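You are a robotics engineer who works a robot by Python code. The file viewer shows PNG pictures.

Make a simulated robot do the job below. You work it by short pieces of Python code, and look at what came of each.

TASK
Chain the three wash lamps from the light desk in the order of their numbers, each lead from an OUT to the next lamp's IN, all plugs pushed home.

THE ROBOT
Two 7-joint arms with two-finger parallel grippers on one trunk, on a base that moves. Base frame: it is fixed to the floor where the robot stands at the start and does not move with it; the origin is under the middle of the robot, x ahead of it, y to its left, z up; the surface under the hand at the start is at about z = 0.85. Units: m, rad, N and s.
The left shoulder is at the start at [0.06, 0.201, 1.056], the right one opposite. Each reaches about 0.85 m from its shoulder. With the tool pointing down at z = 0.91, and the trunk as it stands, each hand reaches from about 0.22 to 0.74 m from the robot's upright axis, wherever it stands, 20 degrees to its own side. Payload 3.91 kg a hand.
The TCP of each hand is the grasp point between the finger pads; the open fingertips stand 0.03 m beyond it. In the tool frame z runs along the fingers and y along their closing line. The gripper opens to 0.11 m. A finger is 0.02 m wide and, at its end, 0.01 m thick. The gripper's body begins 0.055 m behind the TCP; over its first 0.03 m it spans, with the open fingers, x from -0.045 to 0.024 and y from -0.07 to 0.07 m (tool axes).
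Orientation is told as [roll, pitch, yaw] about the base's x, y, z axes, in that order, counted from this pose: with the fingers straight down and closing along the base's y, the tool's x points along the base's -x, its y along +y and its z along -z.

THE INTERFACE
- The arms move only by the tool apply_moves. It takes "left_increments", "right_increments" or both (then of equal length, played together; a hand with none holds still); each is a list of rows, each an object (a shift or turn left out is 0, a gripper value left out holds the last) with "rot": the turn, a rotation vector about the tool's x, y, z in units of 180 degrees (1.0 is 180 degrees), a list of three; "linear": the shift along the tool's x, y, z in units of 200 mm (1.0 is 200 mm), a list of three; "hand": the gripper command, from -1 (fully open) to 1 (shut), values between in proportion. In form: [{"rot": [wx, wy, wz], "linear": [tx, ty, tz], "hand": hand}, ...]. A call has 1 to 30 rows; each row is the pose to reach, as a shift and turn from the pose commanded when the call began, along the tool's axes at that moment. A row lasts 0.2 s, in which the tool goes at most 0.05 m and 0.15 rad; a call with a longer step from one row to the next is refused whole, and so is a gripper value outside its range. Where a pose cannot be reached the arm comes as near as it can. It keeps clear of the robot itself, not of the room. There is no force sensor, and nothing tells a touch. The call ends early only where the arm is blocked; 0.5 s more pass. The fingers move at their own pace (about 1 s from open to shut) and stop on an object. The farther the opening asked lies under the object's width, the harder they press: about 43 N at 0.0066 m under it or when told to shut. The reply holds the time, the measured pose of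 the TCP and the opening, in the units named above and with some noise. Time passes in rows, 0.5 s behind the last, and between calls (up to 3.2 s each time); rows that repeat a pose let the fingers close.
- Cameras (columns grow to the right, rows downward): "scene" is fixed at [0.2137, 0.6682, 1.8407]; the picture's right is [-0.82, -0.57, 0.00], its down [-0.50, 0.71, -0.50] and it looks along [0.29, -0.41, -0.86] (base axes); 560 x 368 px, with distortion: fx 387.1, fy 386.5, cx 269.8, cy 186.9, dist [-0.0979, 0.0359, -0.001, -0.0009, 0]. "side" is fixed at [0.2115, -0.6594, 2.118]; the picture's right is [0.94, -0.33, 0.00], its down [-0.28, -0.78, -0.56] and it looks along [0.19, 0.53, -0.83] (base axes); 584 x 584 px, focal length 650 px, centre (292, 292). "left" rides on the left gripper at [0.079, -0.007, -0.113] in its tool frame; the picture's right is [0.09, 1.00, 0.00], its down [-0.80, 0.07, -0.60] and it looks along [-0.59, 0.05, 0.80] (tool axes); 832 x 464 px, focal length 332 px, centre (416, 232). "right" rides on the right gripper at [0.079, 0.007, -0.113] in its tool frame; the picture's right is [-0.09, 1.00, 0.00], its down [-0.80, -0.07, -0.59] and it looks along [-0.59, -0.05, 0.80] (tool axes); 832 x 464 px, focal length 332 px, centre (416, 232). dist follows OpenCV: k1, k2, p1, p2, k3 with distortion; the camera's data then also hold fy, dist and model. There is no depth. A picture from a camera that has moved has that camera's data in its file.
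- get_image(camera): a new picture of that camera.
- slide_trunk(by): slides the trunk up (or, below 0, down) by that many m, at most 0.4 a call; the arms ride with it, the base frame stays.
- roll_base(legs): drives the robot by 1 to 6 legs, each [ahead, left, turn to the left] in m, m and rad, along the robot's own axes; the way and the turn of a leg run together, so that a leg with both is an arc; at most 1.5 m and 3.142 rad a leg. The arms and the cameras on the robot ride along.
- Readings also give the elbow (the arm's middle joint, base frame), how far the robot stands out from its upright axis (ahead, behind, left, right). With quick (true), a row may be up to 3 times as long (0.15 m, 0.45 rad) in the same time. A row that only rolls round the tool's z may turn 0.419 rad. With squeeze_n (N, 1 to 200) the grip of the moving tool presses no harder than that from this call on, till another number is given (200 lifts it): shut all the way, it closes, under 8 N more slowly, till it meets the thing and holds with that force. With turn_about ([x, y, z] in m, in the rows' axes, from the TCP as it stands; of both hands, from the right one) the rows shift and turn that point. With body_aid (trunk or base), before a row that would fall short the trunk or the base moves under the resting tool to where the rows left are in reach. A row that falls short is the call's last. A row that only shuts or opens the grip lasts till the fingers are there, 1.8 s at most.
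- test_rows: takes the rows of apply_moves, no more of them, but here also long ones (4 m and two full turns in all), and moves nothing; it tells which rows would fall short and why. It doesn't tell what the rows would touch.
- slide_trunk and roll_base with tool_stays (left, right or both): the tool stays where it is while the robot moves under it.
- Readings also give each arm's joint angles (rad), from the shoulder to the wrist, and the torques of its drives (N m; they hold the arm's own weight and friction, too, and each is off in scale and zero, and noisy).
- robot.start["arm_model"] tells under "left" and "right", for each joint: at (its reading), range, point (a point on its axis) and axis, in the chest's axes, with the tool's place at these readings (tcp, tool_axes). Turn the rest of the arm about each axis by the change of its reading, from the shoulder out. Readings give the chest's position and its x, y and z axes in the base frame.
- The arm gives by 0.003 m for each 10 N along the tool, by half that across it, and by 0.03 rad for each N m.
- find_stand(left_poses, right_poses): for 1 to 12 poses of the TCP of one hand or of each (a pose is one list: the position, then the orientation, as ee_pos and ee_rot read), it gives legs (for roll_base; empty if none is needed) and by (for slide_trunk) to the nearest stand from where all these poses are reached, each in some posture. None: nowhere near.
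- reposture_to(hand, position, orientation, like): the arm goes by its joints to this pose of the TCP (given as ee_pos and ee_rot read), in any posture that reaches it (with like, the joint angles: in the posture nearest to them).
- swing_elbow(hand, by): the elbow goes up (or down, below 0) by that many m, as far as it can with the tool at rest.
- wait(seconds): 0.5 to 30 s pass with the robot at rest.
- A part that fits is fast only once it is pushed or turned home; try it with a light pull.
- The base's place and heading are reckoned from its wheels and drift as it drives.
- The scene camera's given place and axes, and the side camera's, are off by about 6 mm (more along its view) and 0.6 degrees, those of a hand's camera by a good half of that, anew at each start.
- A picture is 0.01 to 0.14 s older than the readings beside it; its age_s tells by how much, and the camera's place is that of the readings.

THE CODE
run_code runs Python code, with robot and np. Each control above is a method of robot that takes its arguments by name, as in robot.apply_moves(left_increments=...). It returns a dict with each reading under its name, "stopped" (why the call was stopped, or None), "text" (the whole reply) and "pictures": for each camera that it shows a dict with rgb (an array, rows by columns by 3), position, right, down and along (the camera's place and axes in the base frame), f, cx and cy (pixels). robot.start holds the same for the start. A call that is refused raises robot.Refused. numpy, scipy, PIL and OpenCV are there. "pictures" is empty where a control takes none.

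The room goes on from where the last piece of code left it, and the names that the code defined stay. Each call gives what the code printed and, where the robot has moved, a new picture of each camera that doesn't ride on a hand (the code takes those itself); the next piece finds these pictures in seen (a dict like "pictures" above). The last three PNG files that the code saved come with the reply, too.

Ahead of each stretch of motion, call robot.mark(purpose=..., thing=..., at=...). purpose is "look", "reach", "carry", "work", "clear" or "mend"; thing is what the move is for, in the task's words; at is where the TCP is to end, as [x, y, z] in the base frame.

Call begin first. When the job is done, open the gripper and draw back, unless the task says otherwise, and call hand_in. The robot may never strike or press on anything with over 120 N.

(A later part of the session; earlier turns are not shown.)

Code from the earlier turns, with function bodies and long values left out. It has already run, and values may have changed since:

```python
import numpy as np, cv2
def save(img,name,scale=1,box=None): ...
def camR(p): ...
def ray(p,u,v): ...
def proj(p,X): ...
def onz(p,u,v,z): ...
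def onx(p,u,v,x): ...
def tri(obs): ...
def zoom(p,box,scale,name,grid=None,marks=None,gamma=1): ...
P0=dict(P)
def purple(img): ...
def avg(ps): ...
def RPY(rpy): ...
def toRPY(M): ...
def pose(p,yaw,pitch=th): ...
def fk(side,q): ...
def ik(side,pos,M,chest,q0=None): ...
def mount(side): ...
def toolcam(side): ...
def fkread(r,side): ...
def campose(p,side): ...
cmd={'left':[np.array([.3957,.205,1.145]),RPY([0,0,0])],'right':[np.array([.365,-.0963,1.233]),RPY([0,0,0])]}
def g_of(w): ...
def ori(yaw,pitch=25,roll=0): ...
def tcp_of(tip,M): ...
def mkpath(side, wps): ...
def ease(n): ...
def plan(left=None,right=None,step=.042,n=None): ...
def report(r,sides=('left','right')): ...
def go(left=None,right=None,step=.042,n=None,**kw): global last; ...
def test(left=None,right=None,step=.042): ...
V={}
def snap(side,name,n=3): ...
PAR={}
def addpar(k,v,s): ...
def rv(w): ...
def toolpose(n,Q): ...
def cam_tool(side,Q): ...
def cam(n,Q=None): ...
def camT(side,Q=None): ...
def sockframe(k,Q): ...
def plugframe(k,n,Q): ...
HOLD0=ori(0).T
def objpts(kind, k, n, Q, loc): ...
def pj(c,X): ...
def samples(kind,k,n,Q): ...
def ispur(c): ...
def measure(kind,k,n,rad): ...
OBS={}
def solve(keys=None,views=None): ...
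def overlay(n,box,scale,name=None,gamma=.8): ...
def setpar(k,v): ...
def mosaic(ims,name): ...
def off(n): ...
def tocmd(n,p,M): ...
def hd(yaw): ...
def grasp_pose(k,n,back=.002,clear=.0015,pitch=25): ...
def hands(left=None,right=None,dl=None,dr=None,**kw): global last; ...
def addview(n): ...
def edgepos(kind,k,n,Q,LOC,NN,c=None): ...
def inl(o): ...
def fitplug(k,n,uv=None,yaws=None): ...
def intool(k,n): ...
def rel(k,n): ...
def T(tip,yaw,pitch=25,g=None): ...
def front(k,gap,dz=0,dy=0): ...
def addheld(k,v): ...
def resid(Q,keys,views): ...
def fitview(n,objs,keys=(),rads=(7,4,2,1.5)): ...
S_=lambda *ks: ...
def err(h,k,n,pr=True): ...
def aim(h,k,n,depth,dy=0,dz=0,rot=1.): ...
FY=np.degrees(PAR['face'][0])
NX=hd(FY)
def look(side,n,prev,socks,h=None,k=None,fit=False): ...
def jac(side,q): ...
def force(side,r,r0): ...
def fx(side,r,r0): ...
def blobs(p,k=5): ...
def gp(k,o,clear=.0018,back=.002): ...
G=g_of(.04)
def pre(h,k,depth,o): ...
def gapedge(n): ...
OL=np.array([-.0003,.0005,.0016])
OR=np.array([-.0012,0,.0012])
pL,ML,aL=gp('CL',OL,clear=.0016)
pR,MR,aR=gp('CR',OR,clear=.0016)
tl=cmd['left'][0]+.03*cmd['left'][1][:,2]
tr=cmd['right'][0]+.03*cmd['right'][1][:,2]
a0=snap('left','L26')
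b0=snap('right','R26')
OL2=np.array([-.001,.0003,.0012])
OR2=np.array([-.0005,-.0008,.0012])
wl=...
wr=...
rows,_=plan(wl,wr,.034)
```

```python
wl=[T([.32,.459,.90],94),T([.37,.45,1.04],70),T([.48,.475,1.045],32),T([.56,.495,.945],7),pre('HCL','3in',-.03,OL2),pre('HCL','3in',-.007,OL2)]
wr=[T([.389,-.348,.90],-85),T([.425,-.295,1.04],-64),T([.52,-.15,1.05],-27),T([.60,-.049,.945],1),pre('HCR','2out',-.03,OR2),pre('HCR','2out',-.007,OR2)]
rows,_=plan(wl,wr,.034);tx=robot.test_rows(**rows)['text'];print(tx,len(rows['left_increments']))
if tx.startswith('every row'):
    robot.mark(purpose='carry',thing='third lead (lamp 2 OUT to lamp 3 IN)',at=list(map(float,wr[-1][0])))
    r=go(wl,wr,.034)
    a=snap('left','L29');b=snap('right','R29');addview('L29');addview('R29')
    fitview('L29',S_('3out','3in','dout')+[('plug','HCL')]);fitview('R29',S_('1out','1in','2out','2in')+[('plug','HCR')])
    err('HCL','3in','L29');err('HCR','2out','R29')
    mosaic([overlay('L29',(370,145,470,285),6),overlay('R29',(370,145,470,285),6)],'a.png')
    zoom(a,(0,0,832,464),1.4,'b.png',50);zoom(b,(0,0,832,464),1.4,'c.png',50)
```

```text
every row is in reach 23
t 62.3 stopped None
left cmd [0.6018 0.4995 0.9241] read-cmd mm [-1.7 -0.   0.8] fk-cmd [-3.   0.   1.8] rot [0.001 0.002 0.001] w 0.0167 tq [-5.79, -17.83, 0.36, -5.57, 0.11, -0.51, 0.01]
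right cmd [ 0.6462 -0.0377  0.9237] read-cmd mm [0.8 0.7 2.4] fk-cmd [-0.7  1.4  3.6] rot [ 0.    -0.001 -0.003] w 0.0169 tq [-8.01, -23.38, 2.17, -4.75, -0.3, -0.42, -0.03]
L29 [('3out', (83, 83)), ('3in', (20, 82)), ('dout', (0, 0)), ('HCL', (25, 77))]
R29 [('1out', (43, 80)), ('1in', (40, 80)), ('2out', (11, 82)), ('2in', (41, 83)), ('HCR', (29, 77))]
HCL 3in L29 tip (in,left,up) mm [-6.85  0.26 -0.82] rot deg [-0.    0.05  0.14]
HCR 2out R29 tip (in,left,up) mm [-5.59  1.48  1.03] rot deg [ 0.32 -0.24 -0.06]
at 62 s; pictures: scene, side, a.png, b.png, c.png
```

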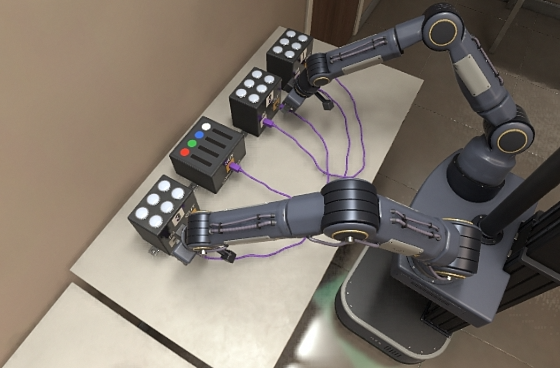

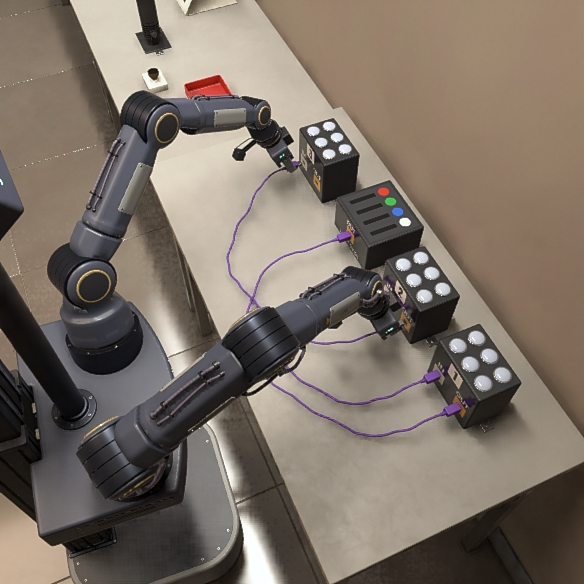

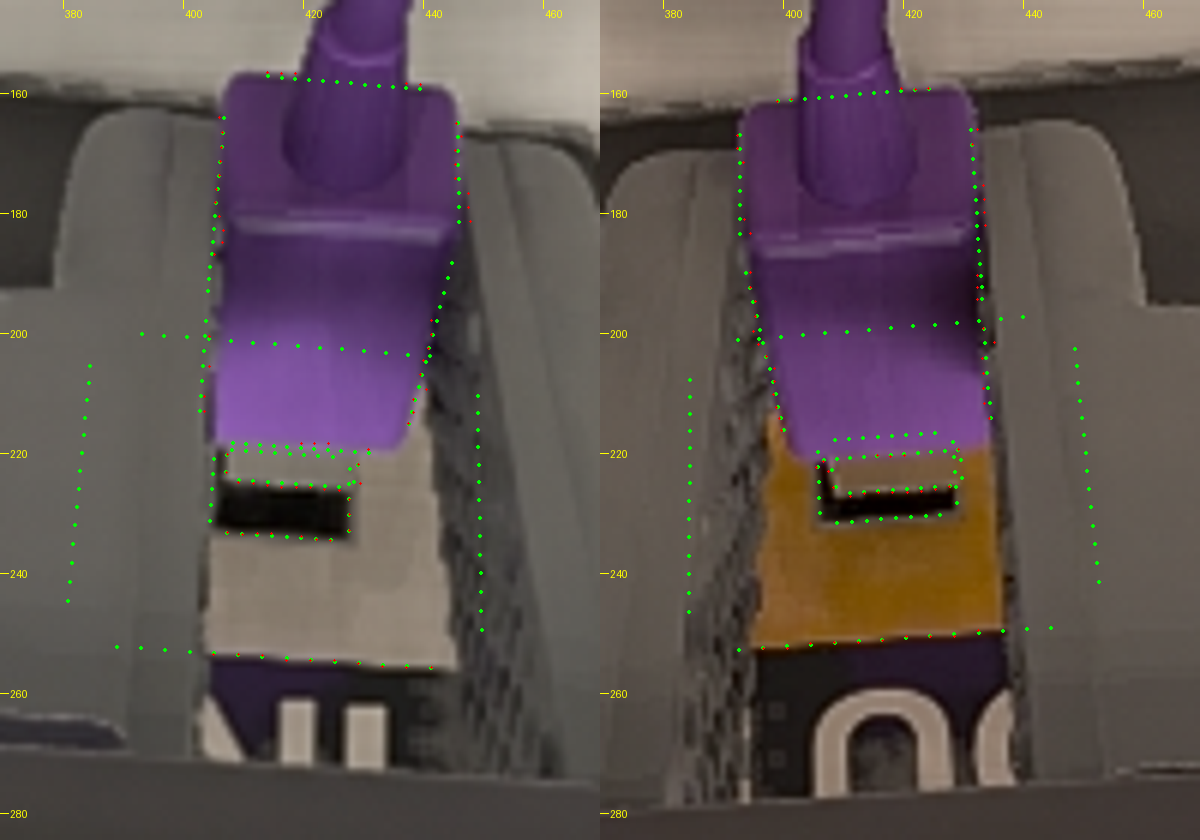

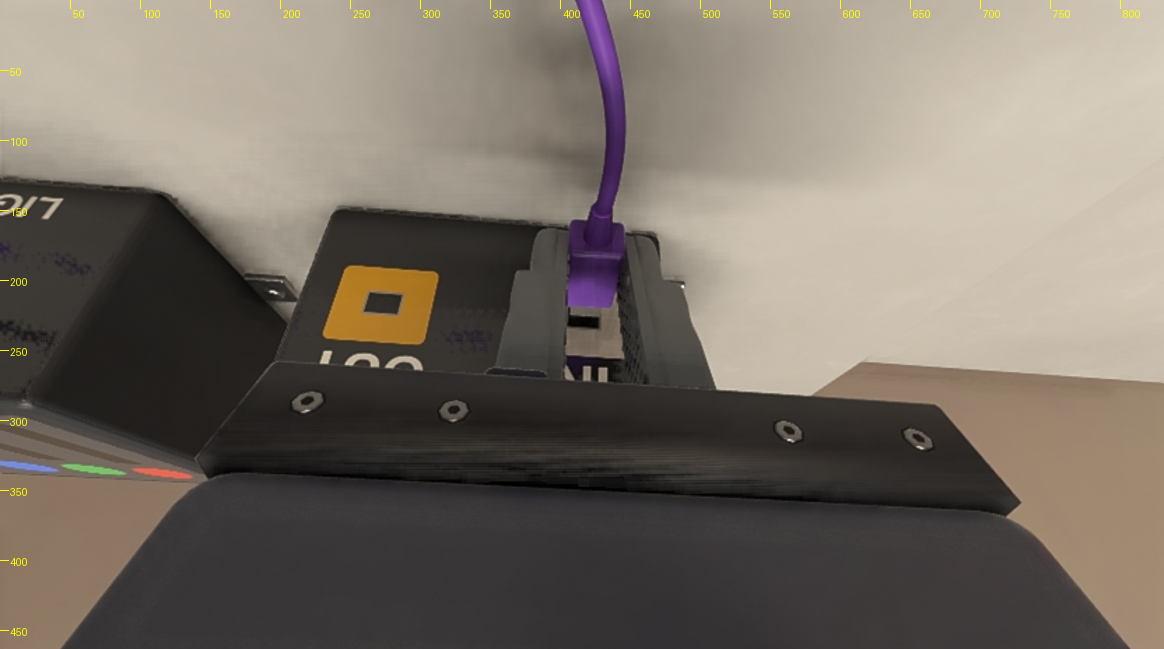

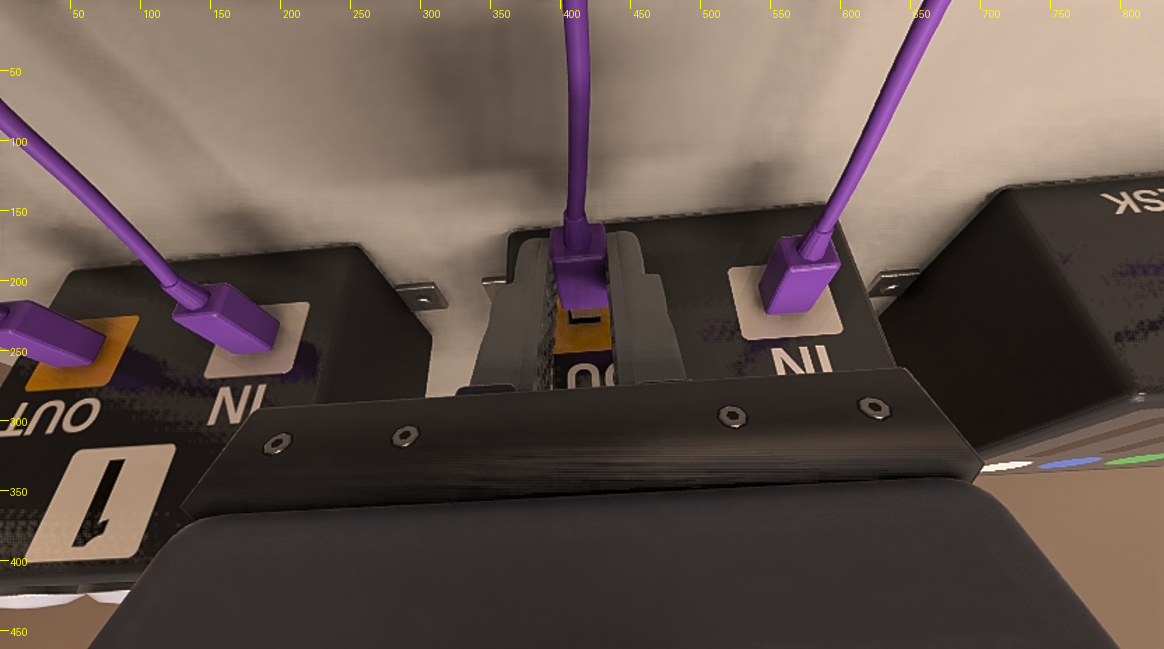

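```python
l=aim('HCL','3in','L29',-.0015,dy=.0002,dz=-.0004,rot=0);rr=aim('HCR','2out','R29',-.002,dy=.0004,dz=.0004,rot=0)
robot.mark(purpose='work',thing='third lead into lamp 2 OUT',at=list(map(float,rr[0]+.014*NX)))
r=go([l],[rr],n=2)
look('left','L30','L29',['3out','3in'],'HCL','3in')
look('right','R30','R29',['1out','2out','1in','2in'],'HCR','2out')
mosaic([overlay('L30',(370,175,470,265),7),overlay('R30',(370,175,470,265),7)],'a.png')
```

```text
t 63.8 stopped None
left cmd [0.6071 0.4999 0.9245] read-cmd mm [-2.5  0.8  1.1] fk-cmd [-2.4 -0.3  2.5] rot [0.001 0.002 0.003] w 0.0167 tq [-5.68, -18.09, 0.3, -5.63, 0.15, -0.45, -0.04]
right cmd [ 0.6499 -0.0385  0.9231] read-cmd mm [0.  0.4 1.8] fk-cmd [-1.8  0.6  3.2] rot [ 0.    -0.001 -0.003] w 0.0169 tq [-8.27, -23.59, 2.23, -4.67, -0.33, -0.46, 0.02]
L30 [('3out', (84, 84)), ('3in', (10, 82))]
held inliers (28, 77)
HCL 3in L30 tip (in,left,up) mm [-1.25  0.24  0.36] rot deg [ 0.   -0.02  0.24]
R30 [('1out', (43, 80)), ('2out', (14, 82)), ('1in', (41, 81)), ('2in', (41, 83))]
held inliers (33, 77)
HCR 2out R30 tip (in,left,up) mm [-2.97 -0.4  -0.39] rot deg [ 0.31 -0.24 -0.08]
at 64 s; pictures: scene, side, a.png
```

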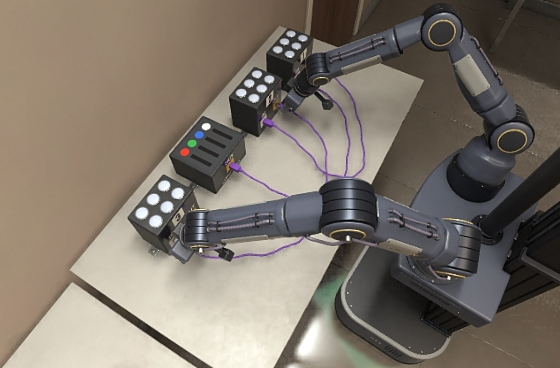

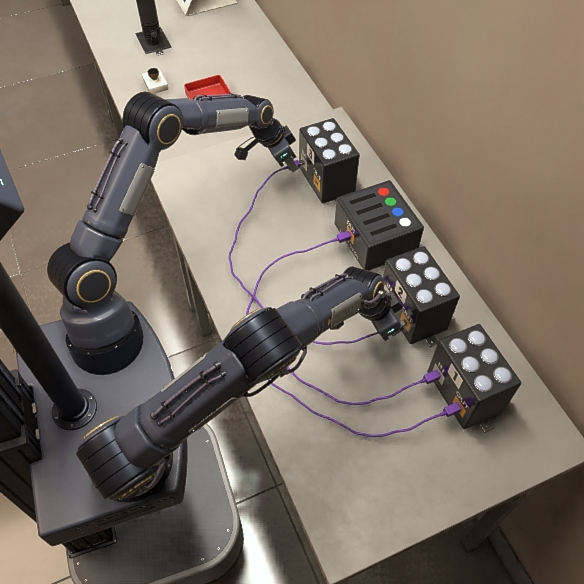

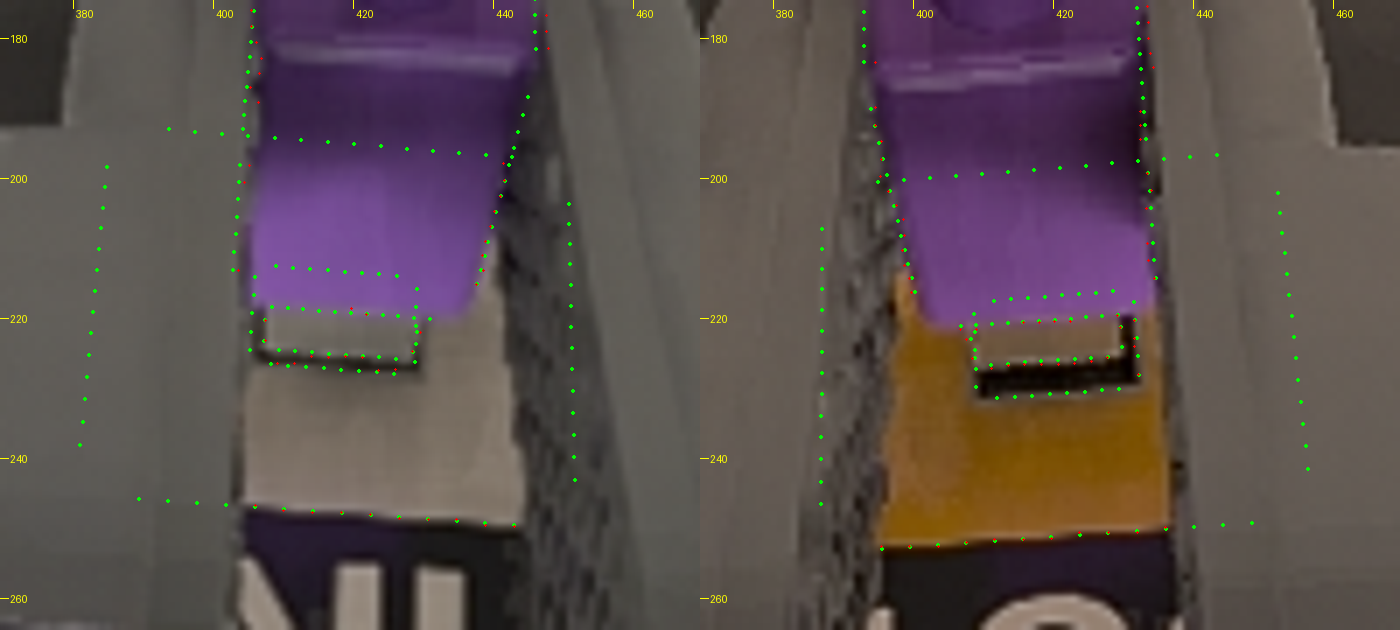

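```python
r0=aim('HCR','2out','R30',-.0005,dy=-.0001,dz=-.0001,rot=0);rr=aim('HCR','2out','R30',.0175,dy=-.0001,dz=-.0001,rot=0)
r=go(None,[r0,rr],n=7)
look('right','R31','R30',['1out','1in','2in'],'HCR','2out');fx('right',r,V['R30']['read']);print(gapedge('R31'))
look('left','L31','L30',['3out','3in'],'HCL','3in')
mosaic([overlay('L31',(370,175,470,265),7),overlay('R31',(370,175,470,265),7)],'a.png')
```

```text
t 65.4 stopped None
right cmd [ 0.6702 -0.0365  0.9234] read-cmd mm [-8.4 -0.1  1.9] fk-cmd [-7.4 -1.   4.6] rot [-0.003  0.01  -0.002] w 0.0169 tq [-6.1, -24.31, 1.43, -8.0, -1.13, -2.48, -0.01]
R31 [('1out', (34, 83)), ('1in', (40, 82)), ('2in', (41, 84))]
held inliers (27, 77)
HCR 2out R31 tip (in,left,up) mm [11.15  0.19  0.23] rot deg [0.23 0.31 0.01]
right force [12.8  1.3 -3.7]
(array([220.43, 237.9 ]), np.float64(17.46))
L31 [('3out', (84, 84)), ('3in', (10, 82))]
held inliers (28, 77)
HCL 3in L31 tip (in,left,up) mm [-1.84  0.61  1.18] rot deg [-0.02  0.02  0.21]
at 65 s; pictures: scene, side, a.png
```

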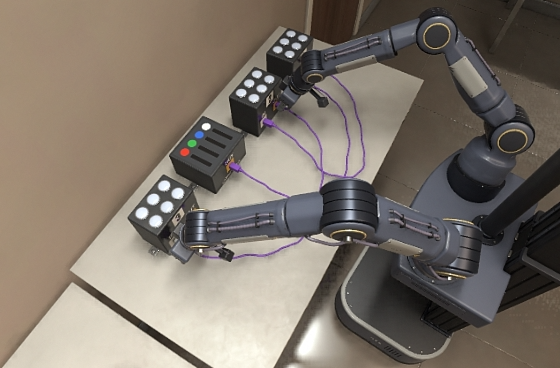

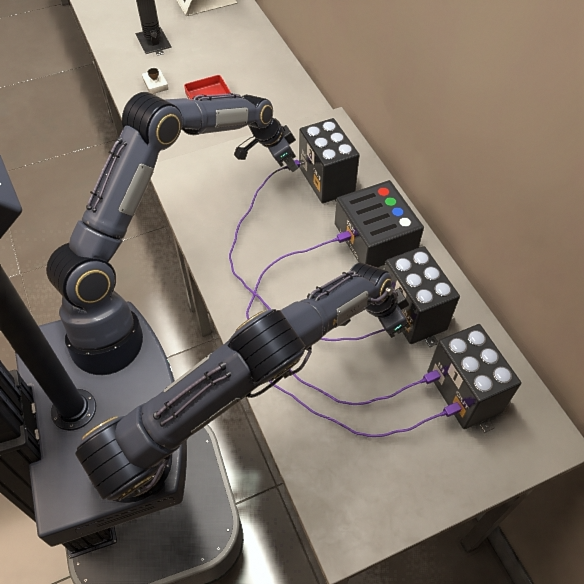

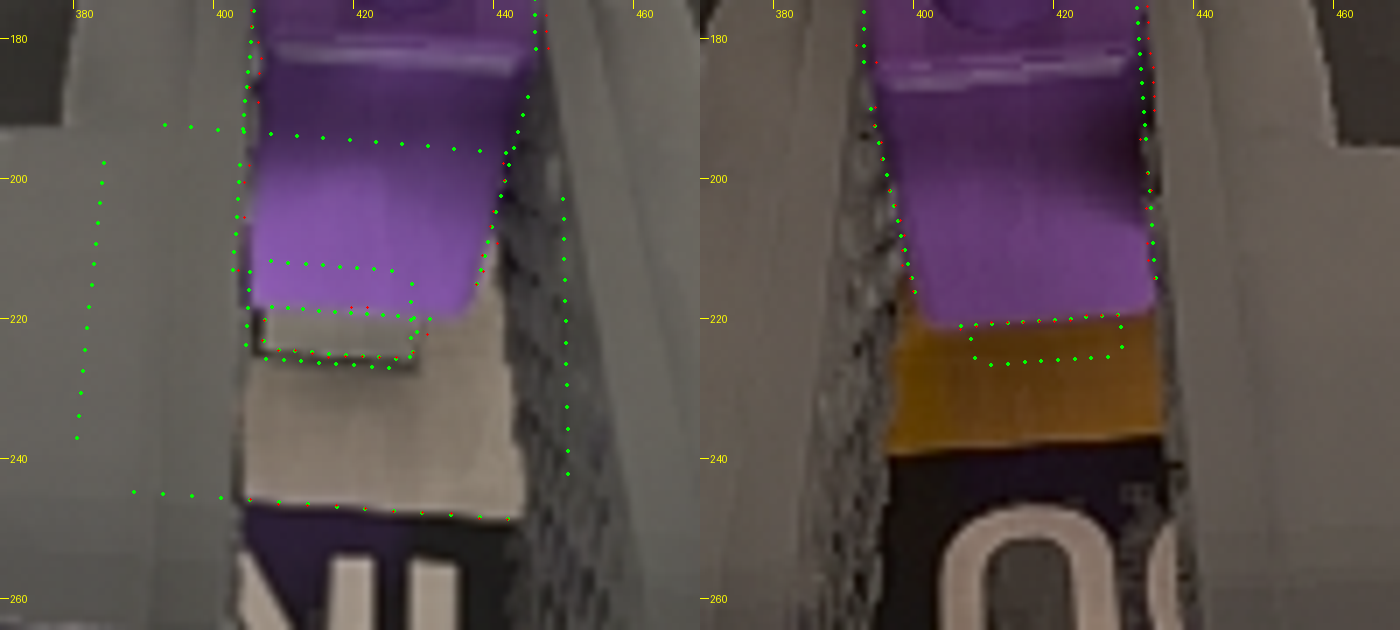

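```python
l0=aim('HCL','3in','L31',-.001,dy=.0002,dz=.0004,rot=0);l1=aim('HCL','3in','L31',.0172,dy=.0002,dz=.0003,rot=0)
robot.mark(purpose='work',thing='third lead into lamp 3 IN (light pull at lamp 2 OUT)',at=list(map(float,l1[0])))
r=go([l0,l1],[(cmd['right'][0]-NX*.008,cmd['right'][1],None)],n=8)
look('right','R32','R30',['1out','1in','2in'],'HCR','2out');fx('right',r,V['R30']['read']);print(gapedge('R32'))
look('left','L32','L31',['3out','3in'],'HCL','3in');fx('left',r,V['L30']['read']);print(gapedge('L32'))
mosaic([overlay('L32',(370,155,470,265),7),overlay('R32',(370,155,470,265),7)],'a.png')
```

```text
t 67.2 stopped None
left cmd [0.6261 0.5011 0.9237] read-cmd mm [-7.   0.5  1.8] fk-cmd [-8.8  0.7  2.4] rot [-0.002  0.017 -0.001] w 0.0167 tq [-8.49, -17.86, 2.83, -8.93, 0.93, -3.86, 0.03]
right cmd [ 0.6623 -0.0371  0.9234] read-cmd mm [0.5 1.3 1.6] fk-cmd [-1.  -0.3  2.3] rot [ 0.003 -0.009 -0.001] w 0.0169 tq [-7.85, -22.05, 2.28, -3.21, 0.15, 0.82, 0.01]
R32 [('1out', (35, 84)), ('1in', (40, 82)), ('2in', (41, 84))]
held inliers (26, 77)
HCR 2out R32 tip (in,left,up) mm [11.06  0.13  0.33] rot deg [ 0.41 -0.69  0.05]
right force [-6.5 -1.5  0.4]
(array([220.49, 238.34]), np.float64(17.85))
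L32 [('3out', (84, 85)), ('3in', (0, 0))]
held inliers (24, 77)
HCL 3in L32 tip (in,left,up) mm [12.14  0.5  -0.29] rot deg [-0.07  0.78  0.02]
left force [18.5  4.7 -5.7]
(array([219.08, 236.79]), np.float64(17.72))
at 67 s; pictures: scene, side, a.png
```

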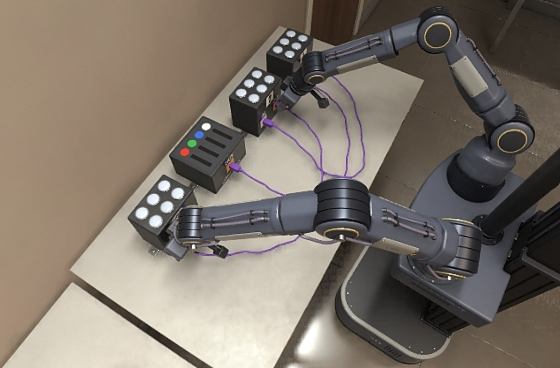

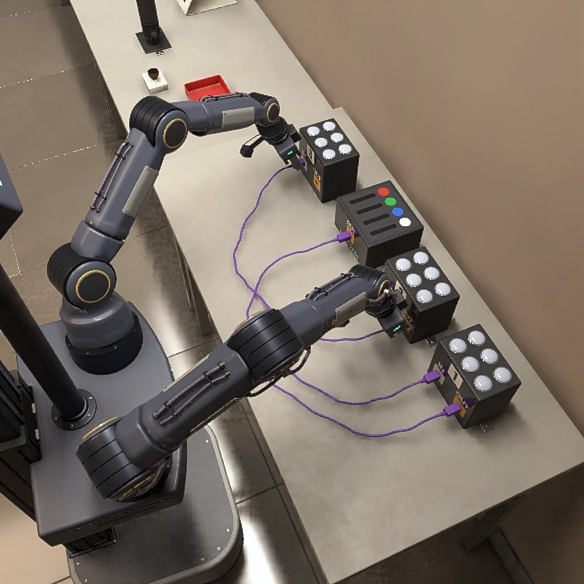

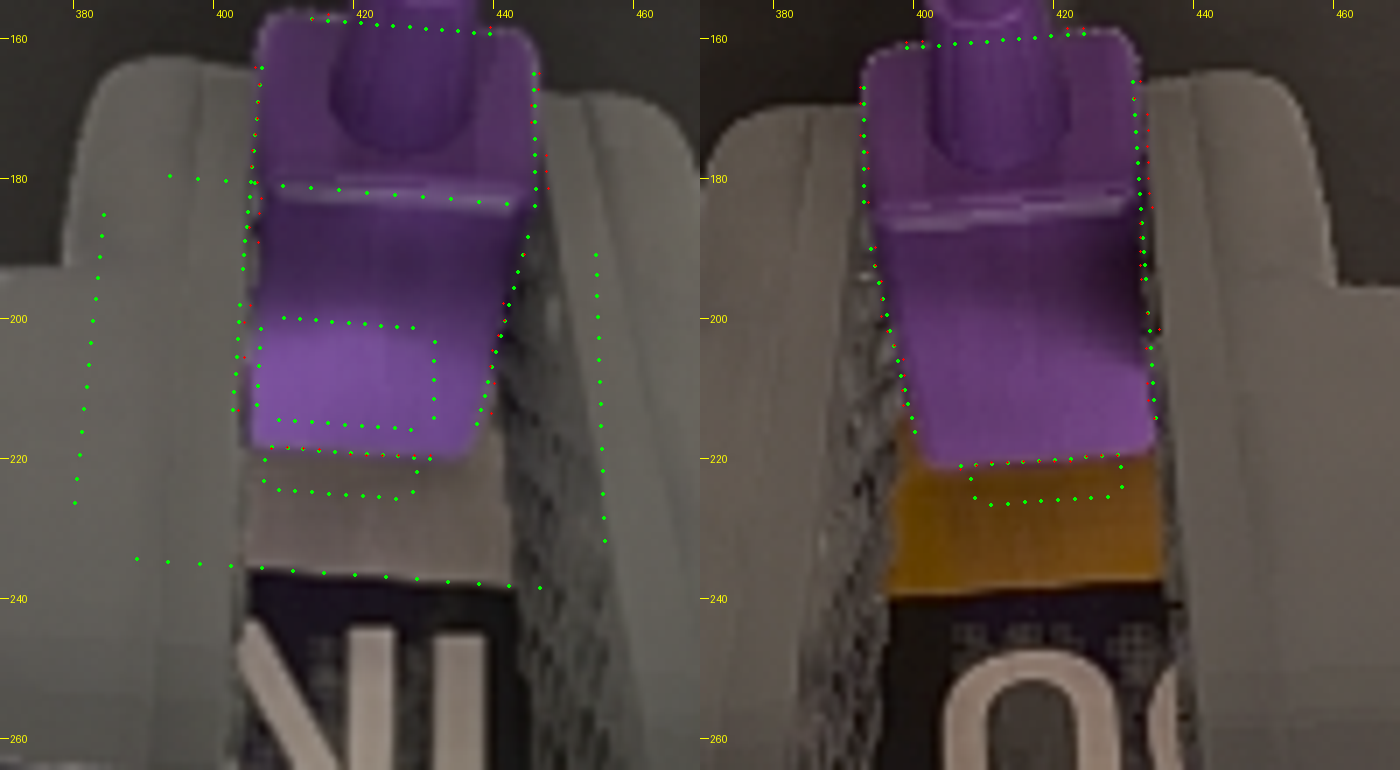

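```python
r=go([(cmd['left'][0]-NX*.0073,cmd['left'][1],None)],[(cmd['right'][0]+NX*.0015,cmd['right'][1],g_of(.036))],n=3)
look('left','L33','L31',['3out','3in'],'HCL','3in');fx('left',r,V['L30']['read']);print(gapedge('L33'))
b=snap('right','R33')
mosaic([overlay('L33',(370,145,470,265),6),zoom(b,(360,145,480,265),6,None,gamma=.7)],'a.png')
```

```text
t 68.2 stopped None
left cmd [0.6189 0.5005 0.9237] read-cmd mm [-0.3 -0.1  1.6] fk-cmd [-1.4 -0.7  2.3] rot [0.005 0.001 0.005] w 0.0167 tq [-7.45, -18.03, 1.36, -4.7, 0.31, 0.29, -0.1]
right cmd [ 0.6638 -0.037   0.9234] read-cmd mm [-1.4  0.8  1.3] fk-cmd [-3.3  0.1  2. ] rot [-0.005  0.    -0.   ] w 0.0358 tq [-8.16, -24.37, 2.4, -4.67, -0.26, -0.44, 0.02]
L33 [('3out', (83, 85)), ('3in', (8, 84))]
held inliers (27, 77)
HCL 3in L33 tip (in,left,up) mm [11.99  0.57 -0.17] rot deg [ 0.15 -0.12  0.35]
left force [-2.4 -3.4  1.4]
(array([219.08, 237.19]), np.float64(18.1))
at 68 s; pictures: scene, side, a.png
```

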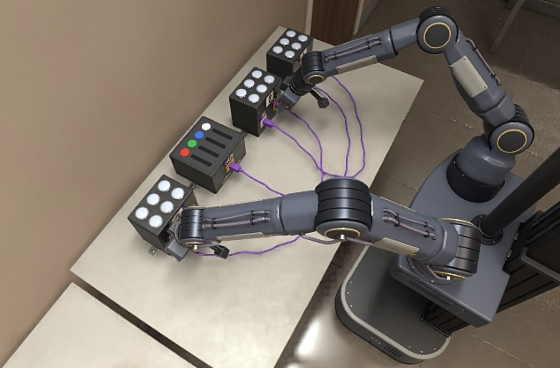

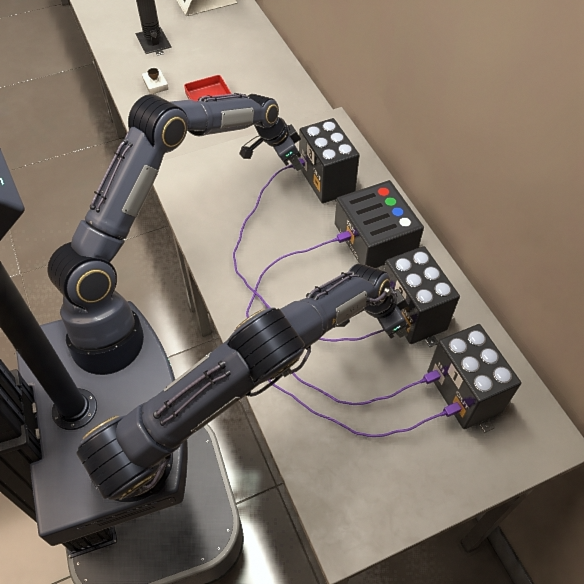

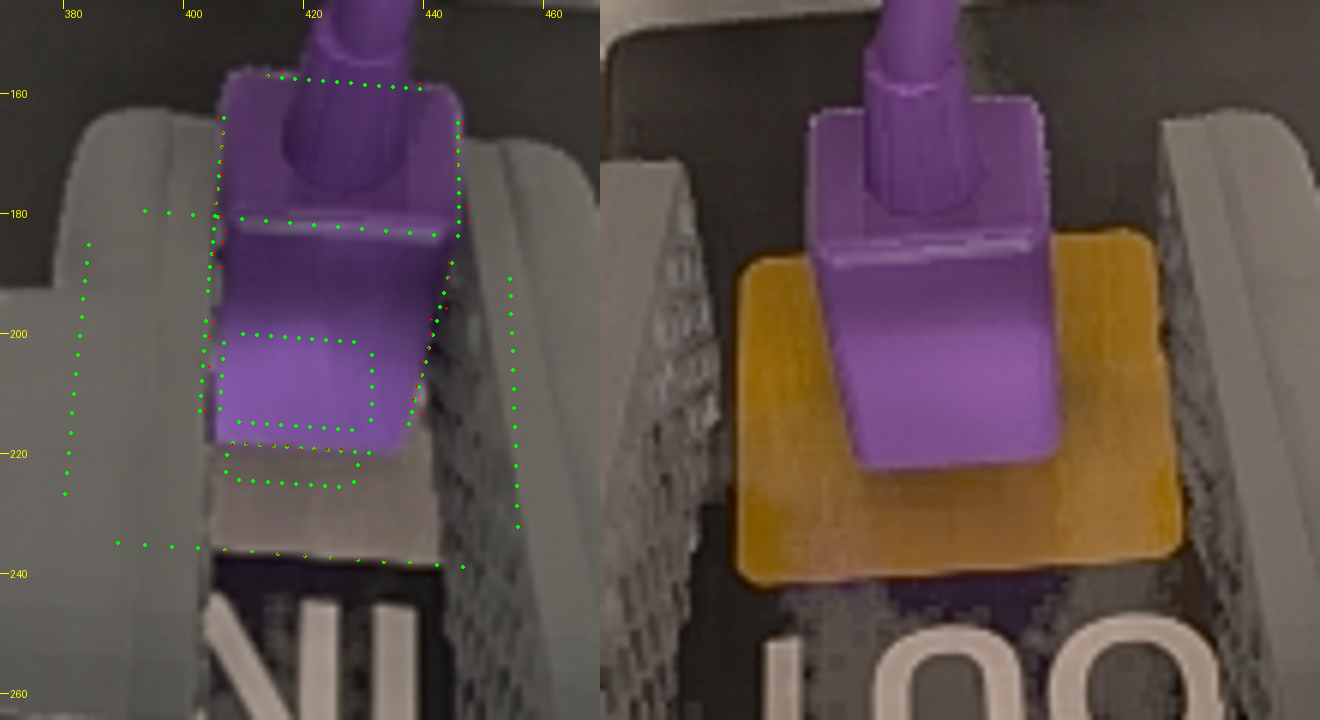

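```python
tl=cmd['left'][0]+.03*cmd['left'][1][:,2];tr=cmd['right'][0]+.03*cmd['right'][1][:,2]
wl=[T(tl+[-.018,-.001,.035],FY,g=g_of(.042)),T([.50,.44,1.03],FY,22,g=-1)]
wr=[T(tr+[-.018,-.001,.035],FY,g=g_of(.042)),T([.53,-.09,1.03],FY,22,g=-1)]
robot.mark(purpose='clear',thing='third lead',at=list(map(float,wl[-1][0])))
hands(left=g_of(.036))
r=go(wl,wr,.036)
a=snap('left','L34');b=snap('right','R34');addview('L34');addview('R34')
zoom(a,(0,0,832,300),1.8,'a.png');zoom(b,(0,0,832,300),1.8,'b.png')
zoom(robot.get_image(camera='side')['pictures']['side'],(200,100,540,470),3,'c.png')
```

```text
t 69.1 stopped None
left cmd [0.6189 0.5005 0.9237] read-cmd mm [-1.7  0.   1.4] fk-cmd [-3.  -0.7  1.3] rot [ 0.004  0.    -0.003] w 0.0356 tq [-5.47, -17.97, 0.72, -5.76, 0.18, -0.38, -0.09]
t 71.1 stopped None
left cmd [0.4888 0.4391 1.0578] read-cmd mm [-1.8  0.9  4. ] fk-cmd [-2.   0.3  5.3] rot [0.002 0.    0.004] w 0.1101 tq [-3.03, -9.62, 1.37, -5.88, 0.19, -0.37, -0.06]
right cmd [ 0.5188 -0.0909  1.0578] read-cmd mm [-2.5 -0.2 -0.6] fk-cmd [-3.7 -0.1  1.6] rot [ 0.002 -0.005 -0.001] w 0.11 tq [-5.14, -13.61, 2.55, -5.05, -0.19, -0.29, -0.07]
at 71 s; pictures: scene, side, a.png, b.png, c.png
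```

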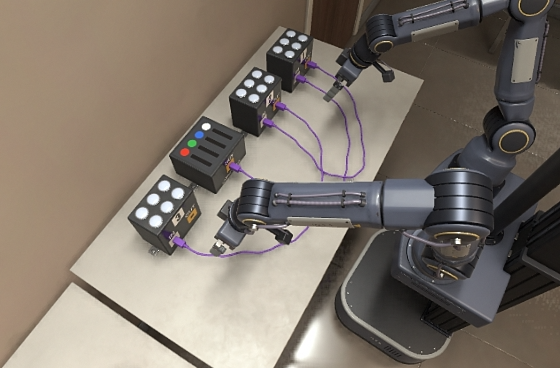

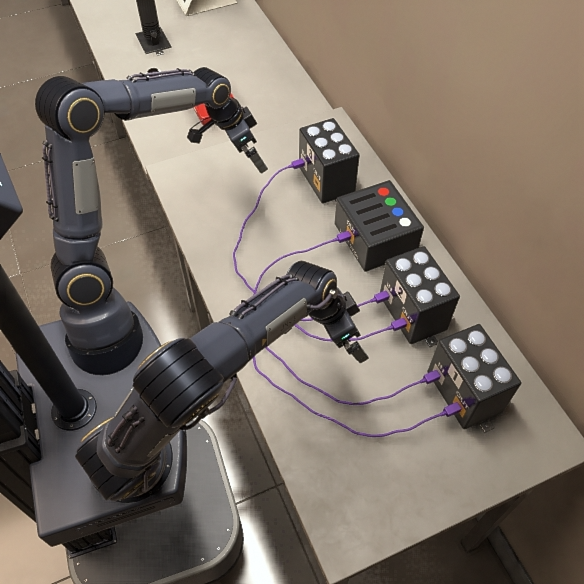

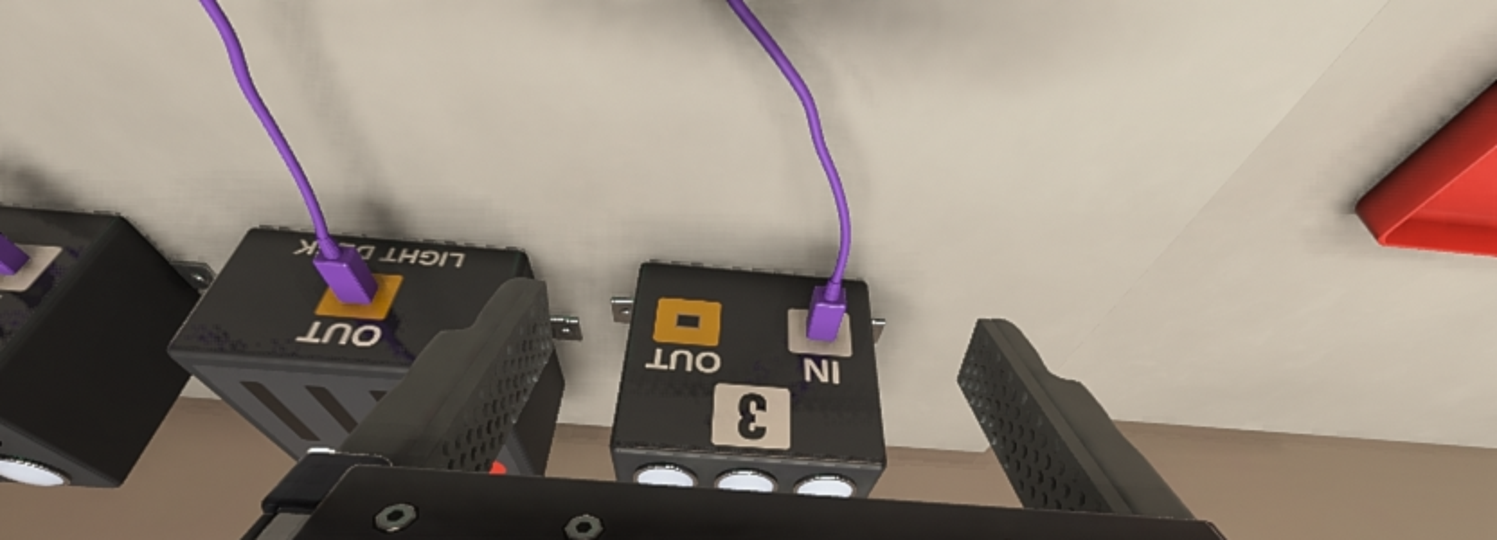

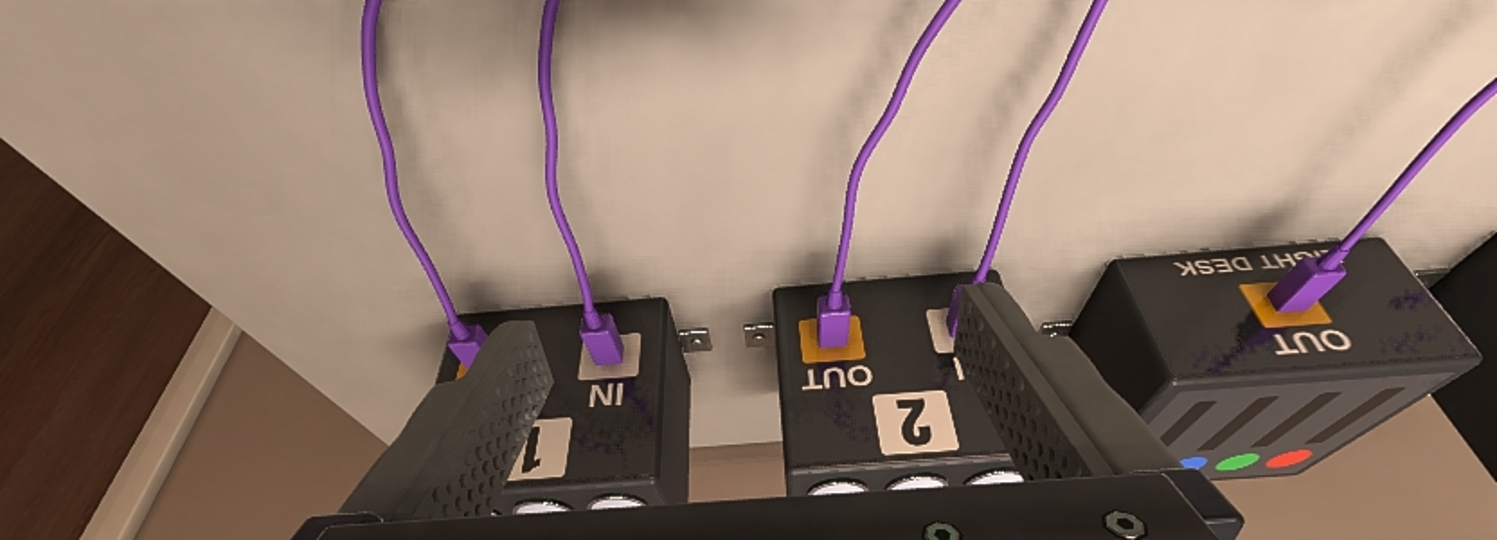

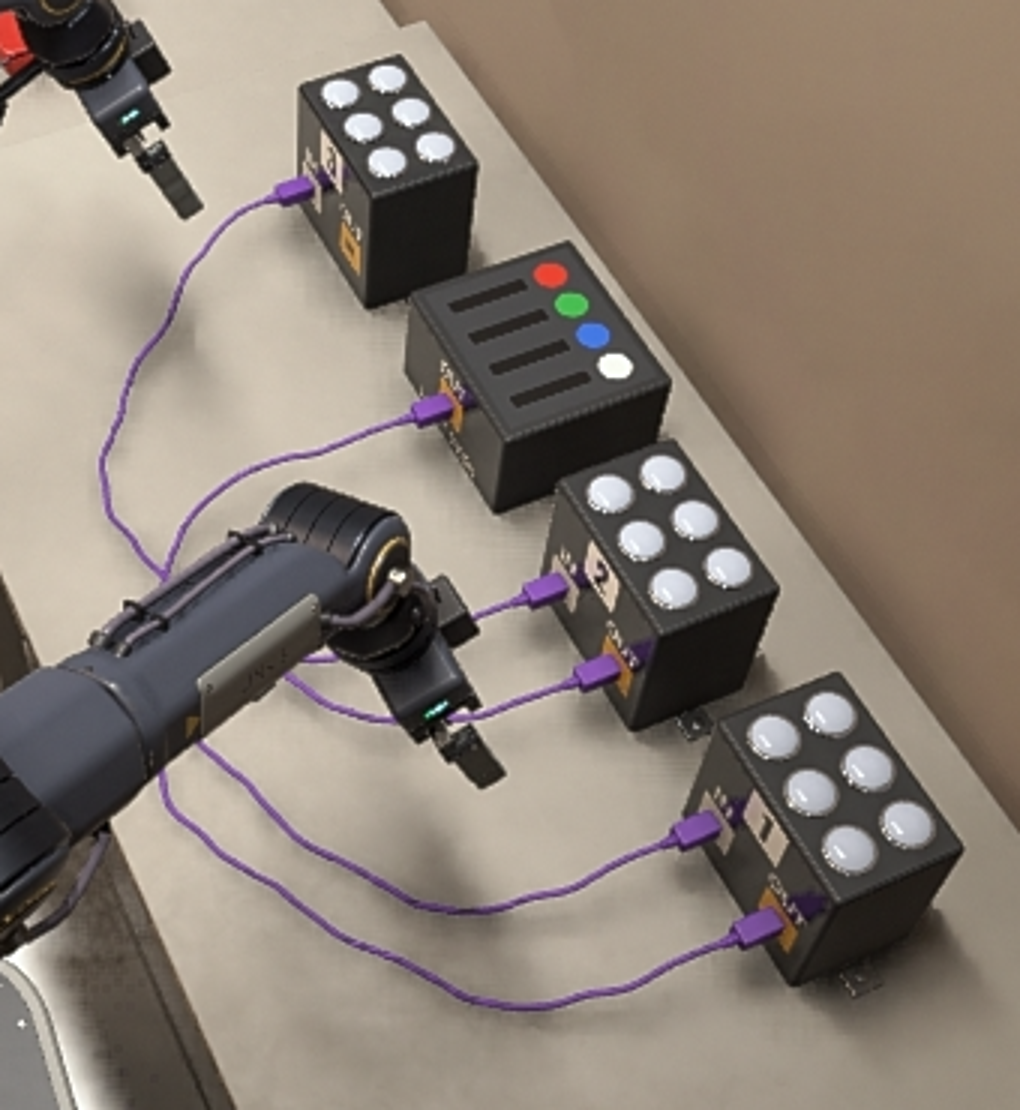

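```python
fitview('L34',S_('3out','3in','dout','2in'));fitview('R34',S_('1in','2out','dout','2in','1out'))
_pf=plugframe
def plugframe(k,n,Q):
    if k.startswith('Z'):
        s,Ms=sockframe(k[1:],Q);return s+Ms@[-Q['plug'][0]/2-Q[k][0],0,0],Ms
    return _pf(k,n,Q)
tiles=[]
for k,n in(('dout','L34'),('dout','R34'),('1in','R34'),('1out','R34'),('2in','R34'),('2out','R34'),('3in','L34')):
    addpar('Z'+k,[0.],[.005]);o=('plug','Z'+k,n)
    for rad in(3,2,1.5):
        m=measure(*o,rad);keep=m[0][:,0]==0;OBS[o]=tuple(x[keep] for x in m);solve(['Z'+k],[n])
    print(k,n,'gap body-to-plate mm',round(PAR['Z'+k][0]*1e3,2),inl(o))
    u,v=proj(cam(n),plugframe('Z'+k,n,PAR)[0]).astype(int);tiles.append(zoom(V[n],(u-26,v-30,u+26,v+30),4,None,gamma=.8))
mosaic(tiles,'a.png')
```

```text
L34 [('3out', (56, 56)), ('3in', (35, 55)), ('dout', (35, 59)), ('2in', (27, 68))]
R34 [('1in', (33, 54)), ('2out', (35, 55)), ('dout', (41, 60)), ('2in', (16, 55)), ('1out', (4, 53))]
dout L34 gap body-to-plate mm -0.37 (18, 46)
dout R34 gap body-to-plate mm 1.18 (12, 49)
1in R34 gap body-to-plate mm 0.45 (19, 35)
1out R34 gap body-to-plate mm 0.68 (9, 36)
2in R34 gap body-to-plate mm 0.52 (10, 37)
2out R34 gap body-to-plate mm 1.3 (15, 34)
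3in L34 gap body-to-plate mm 0.27 (20, 36)
at 71 s; pictures: a.png
```

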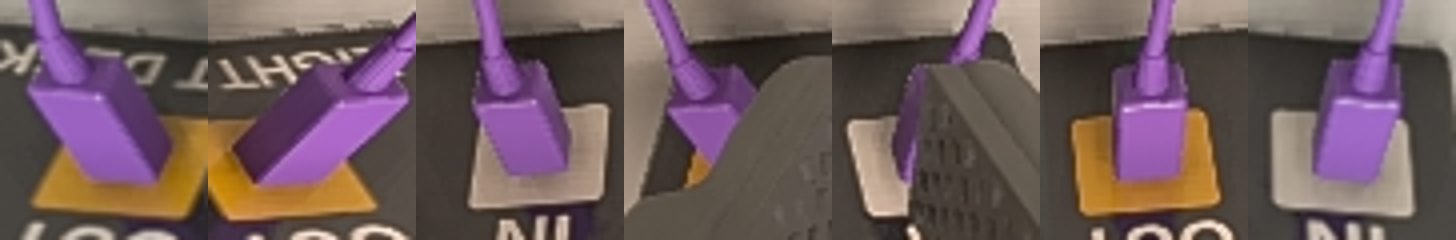

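Request:
hand_in()

```text
Handed in.
```

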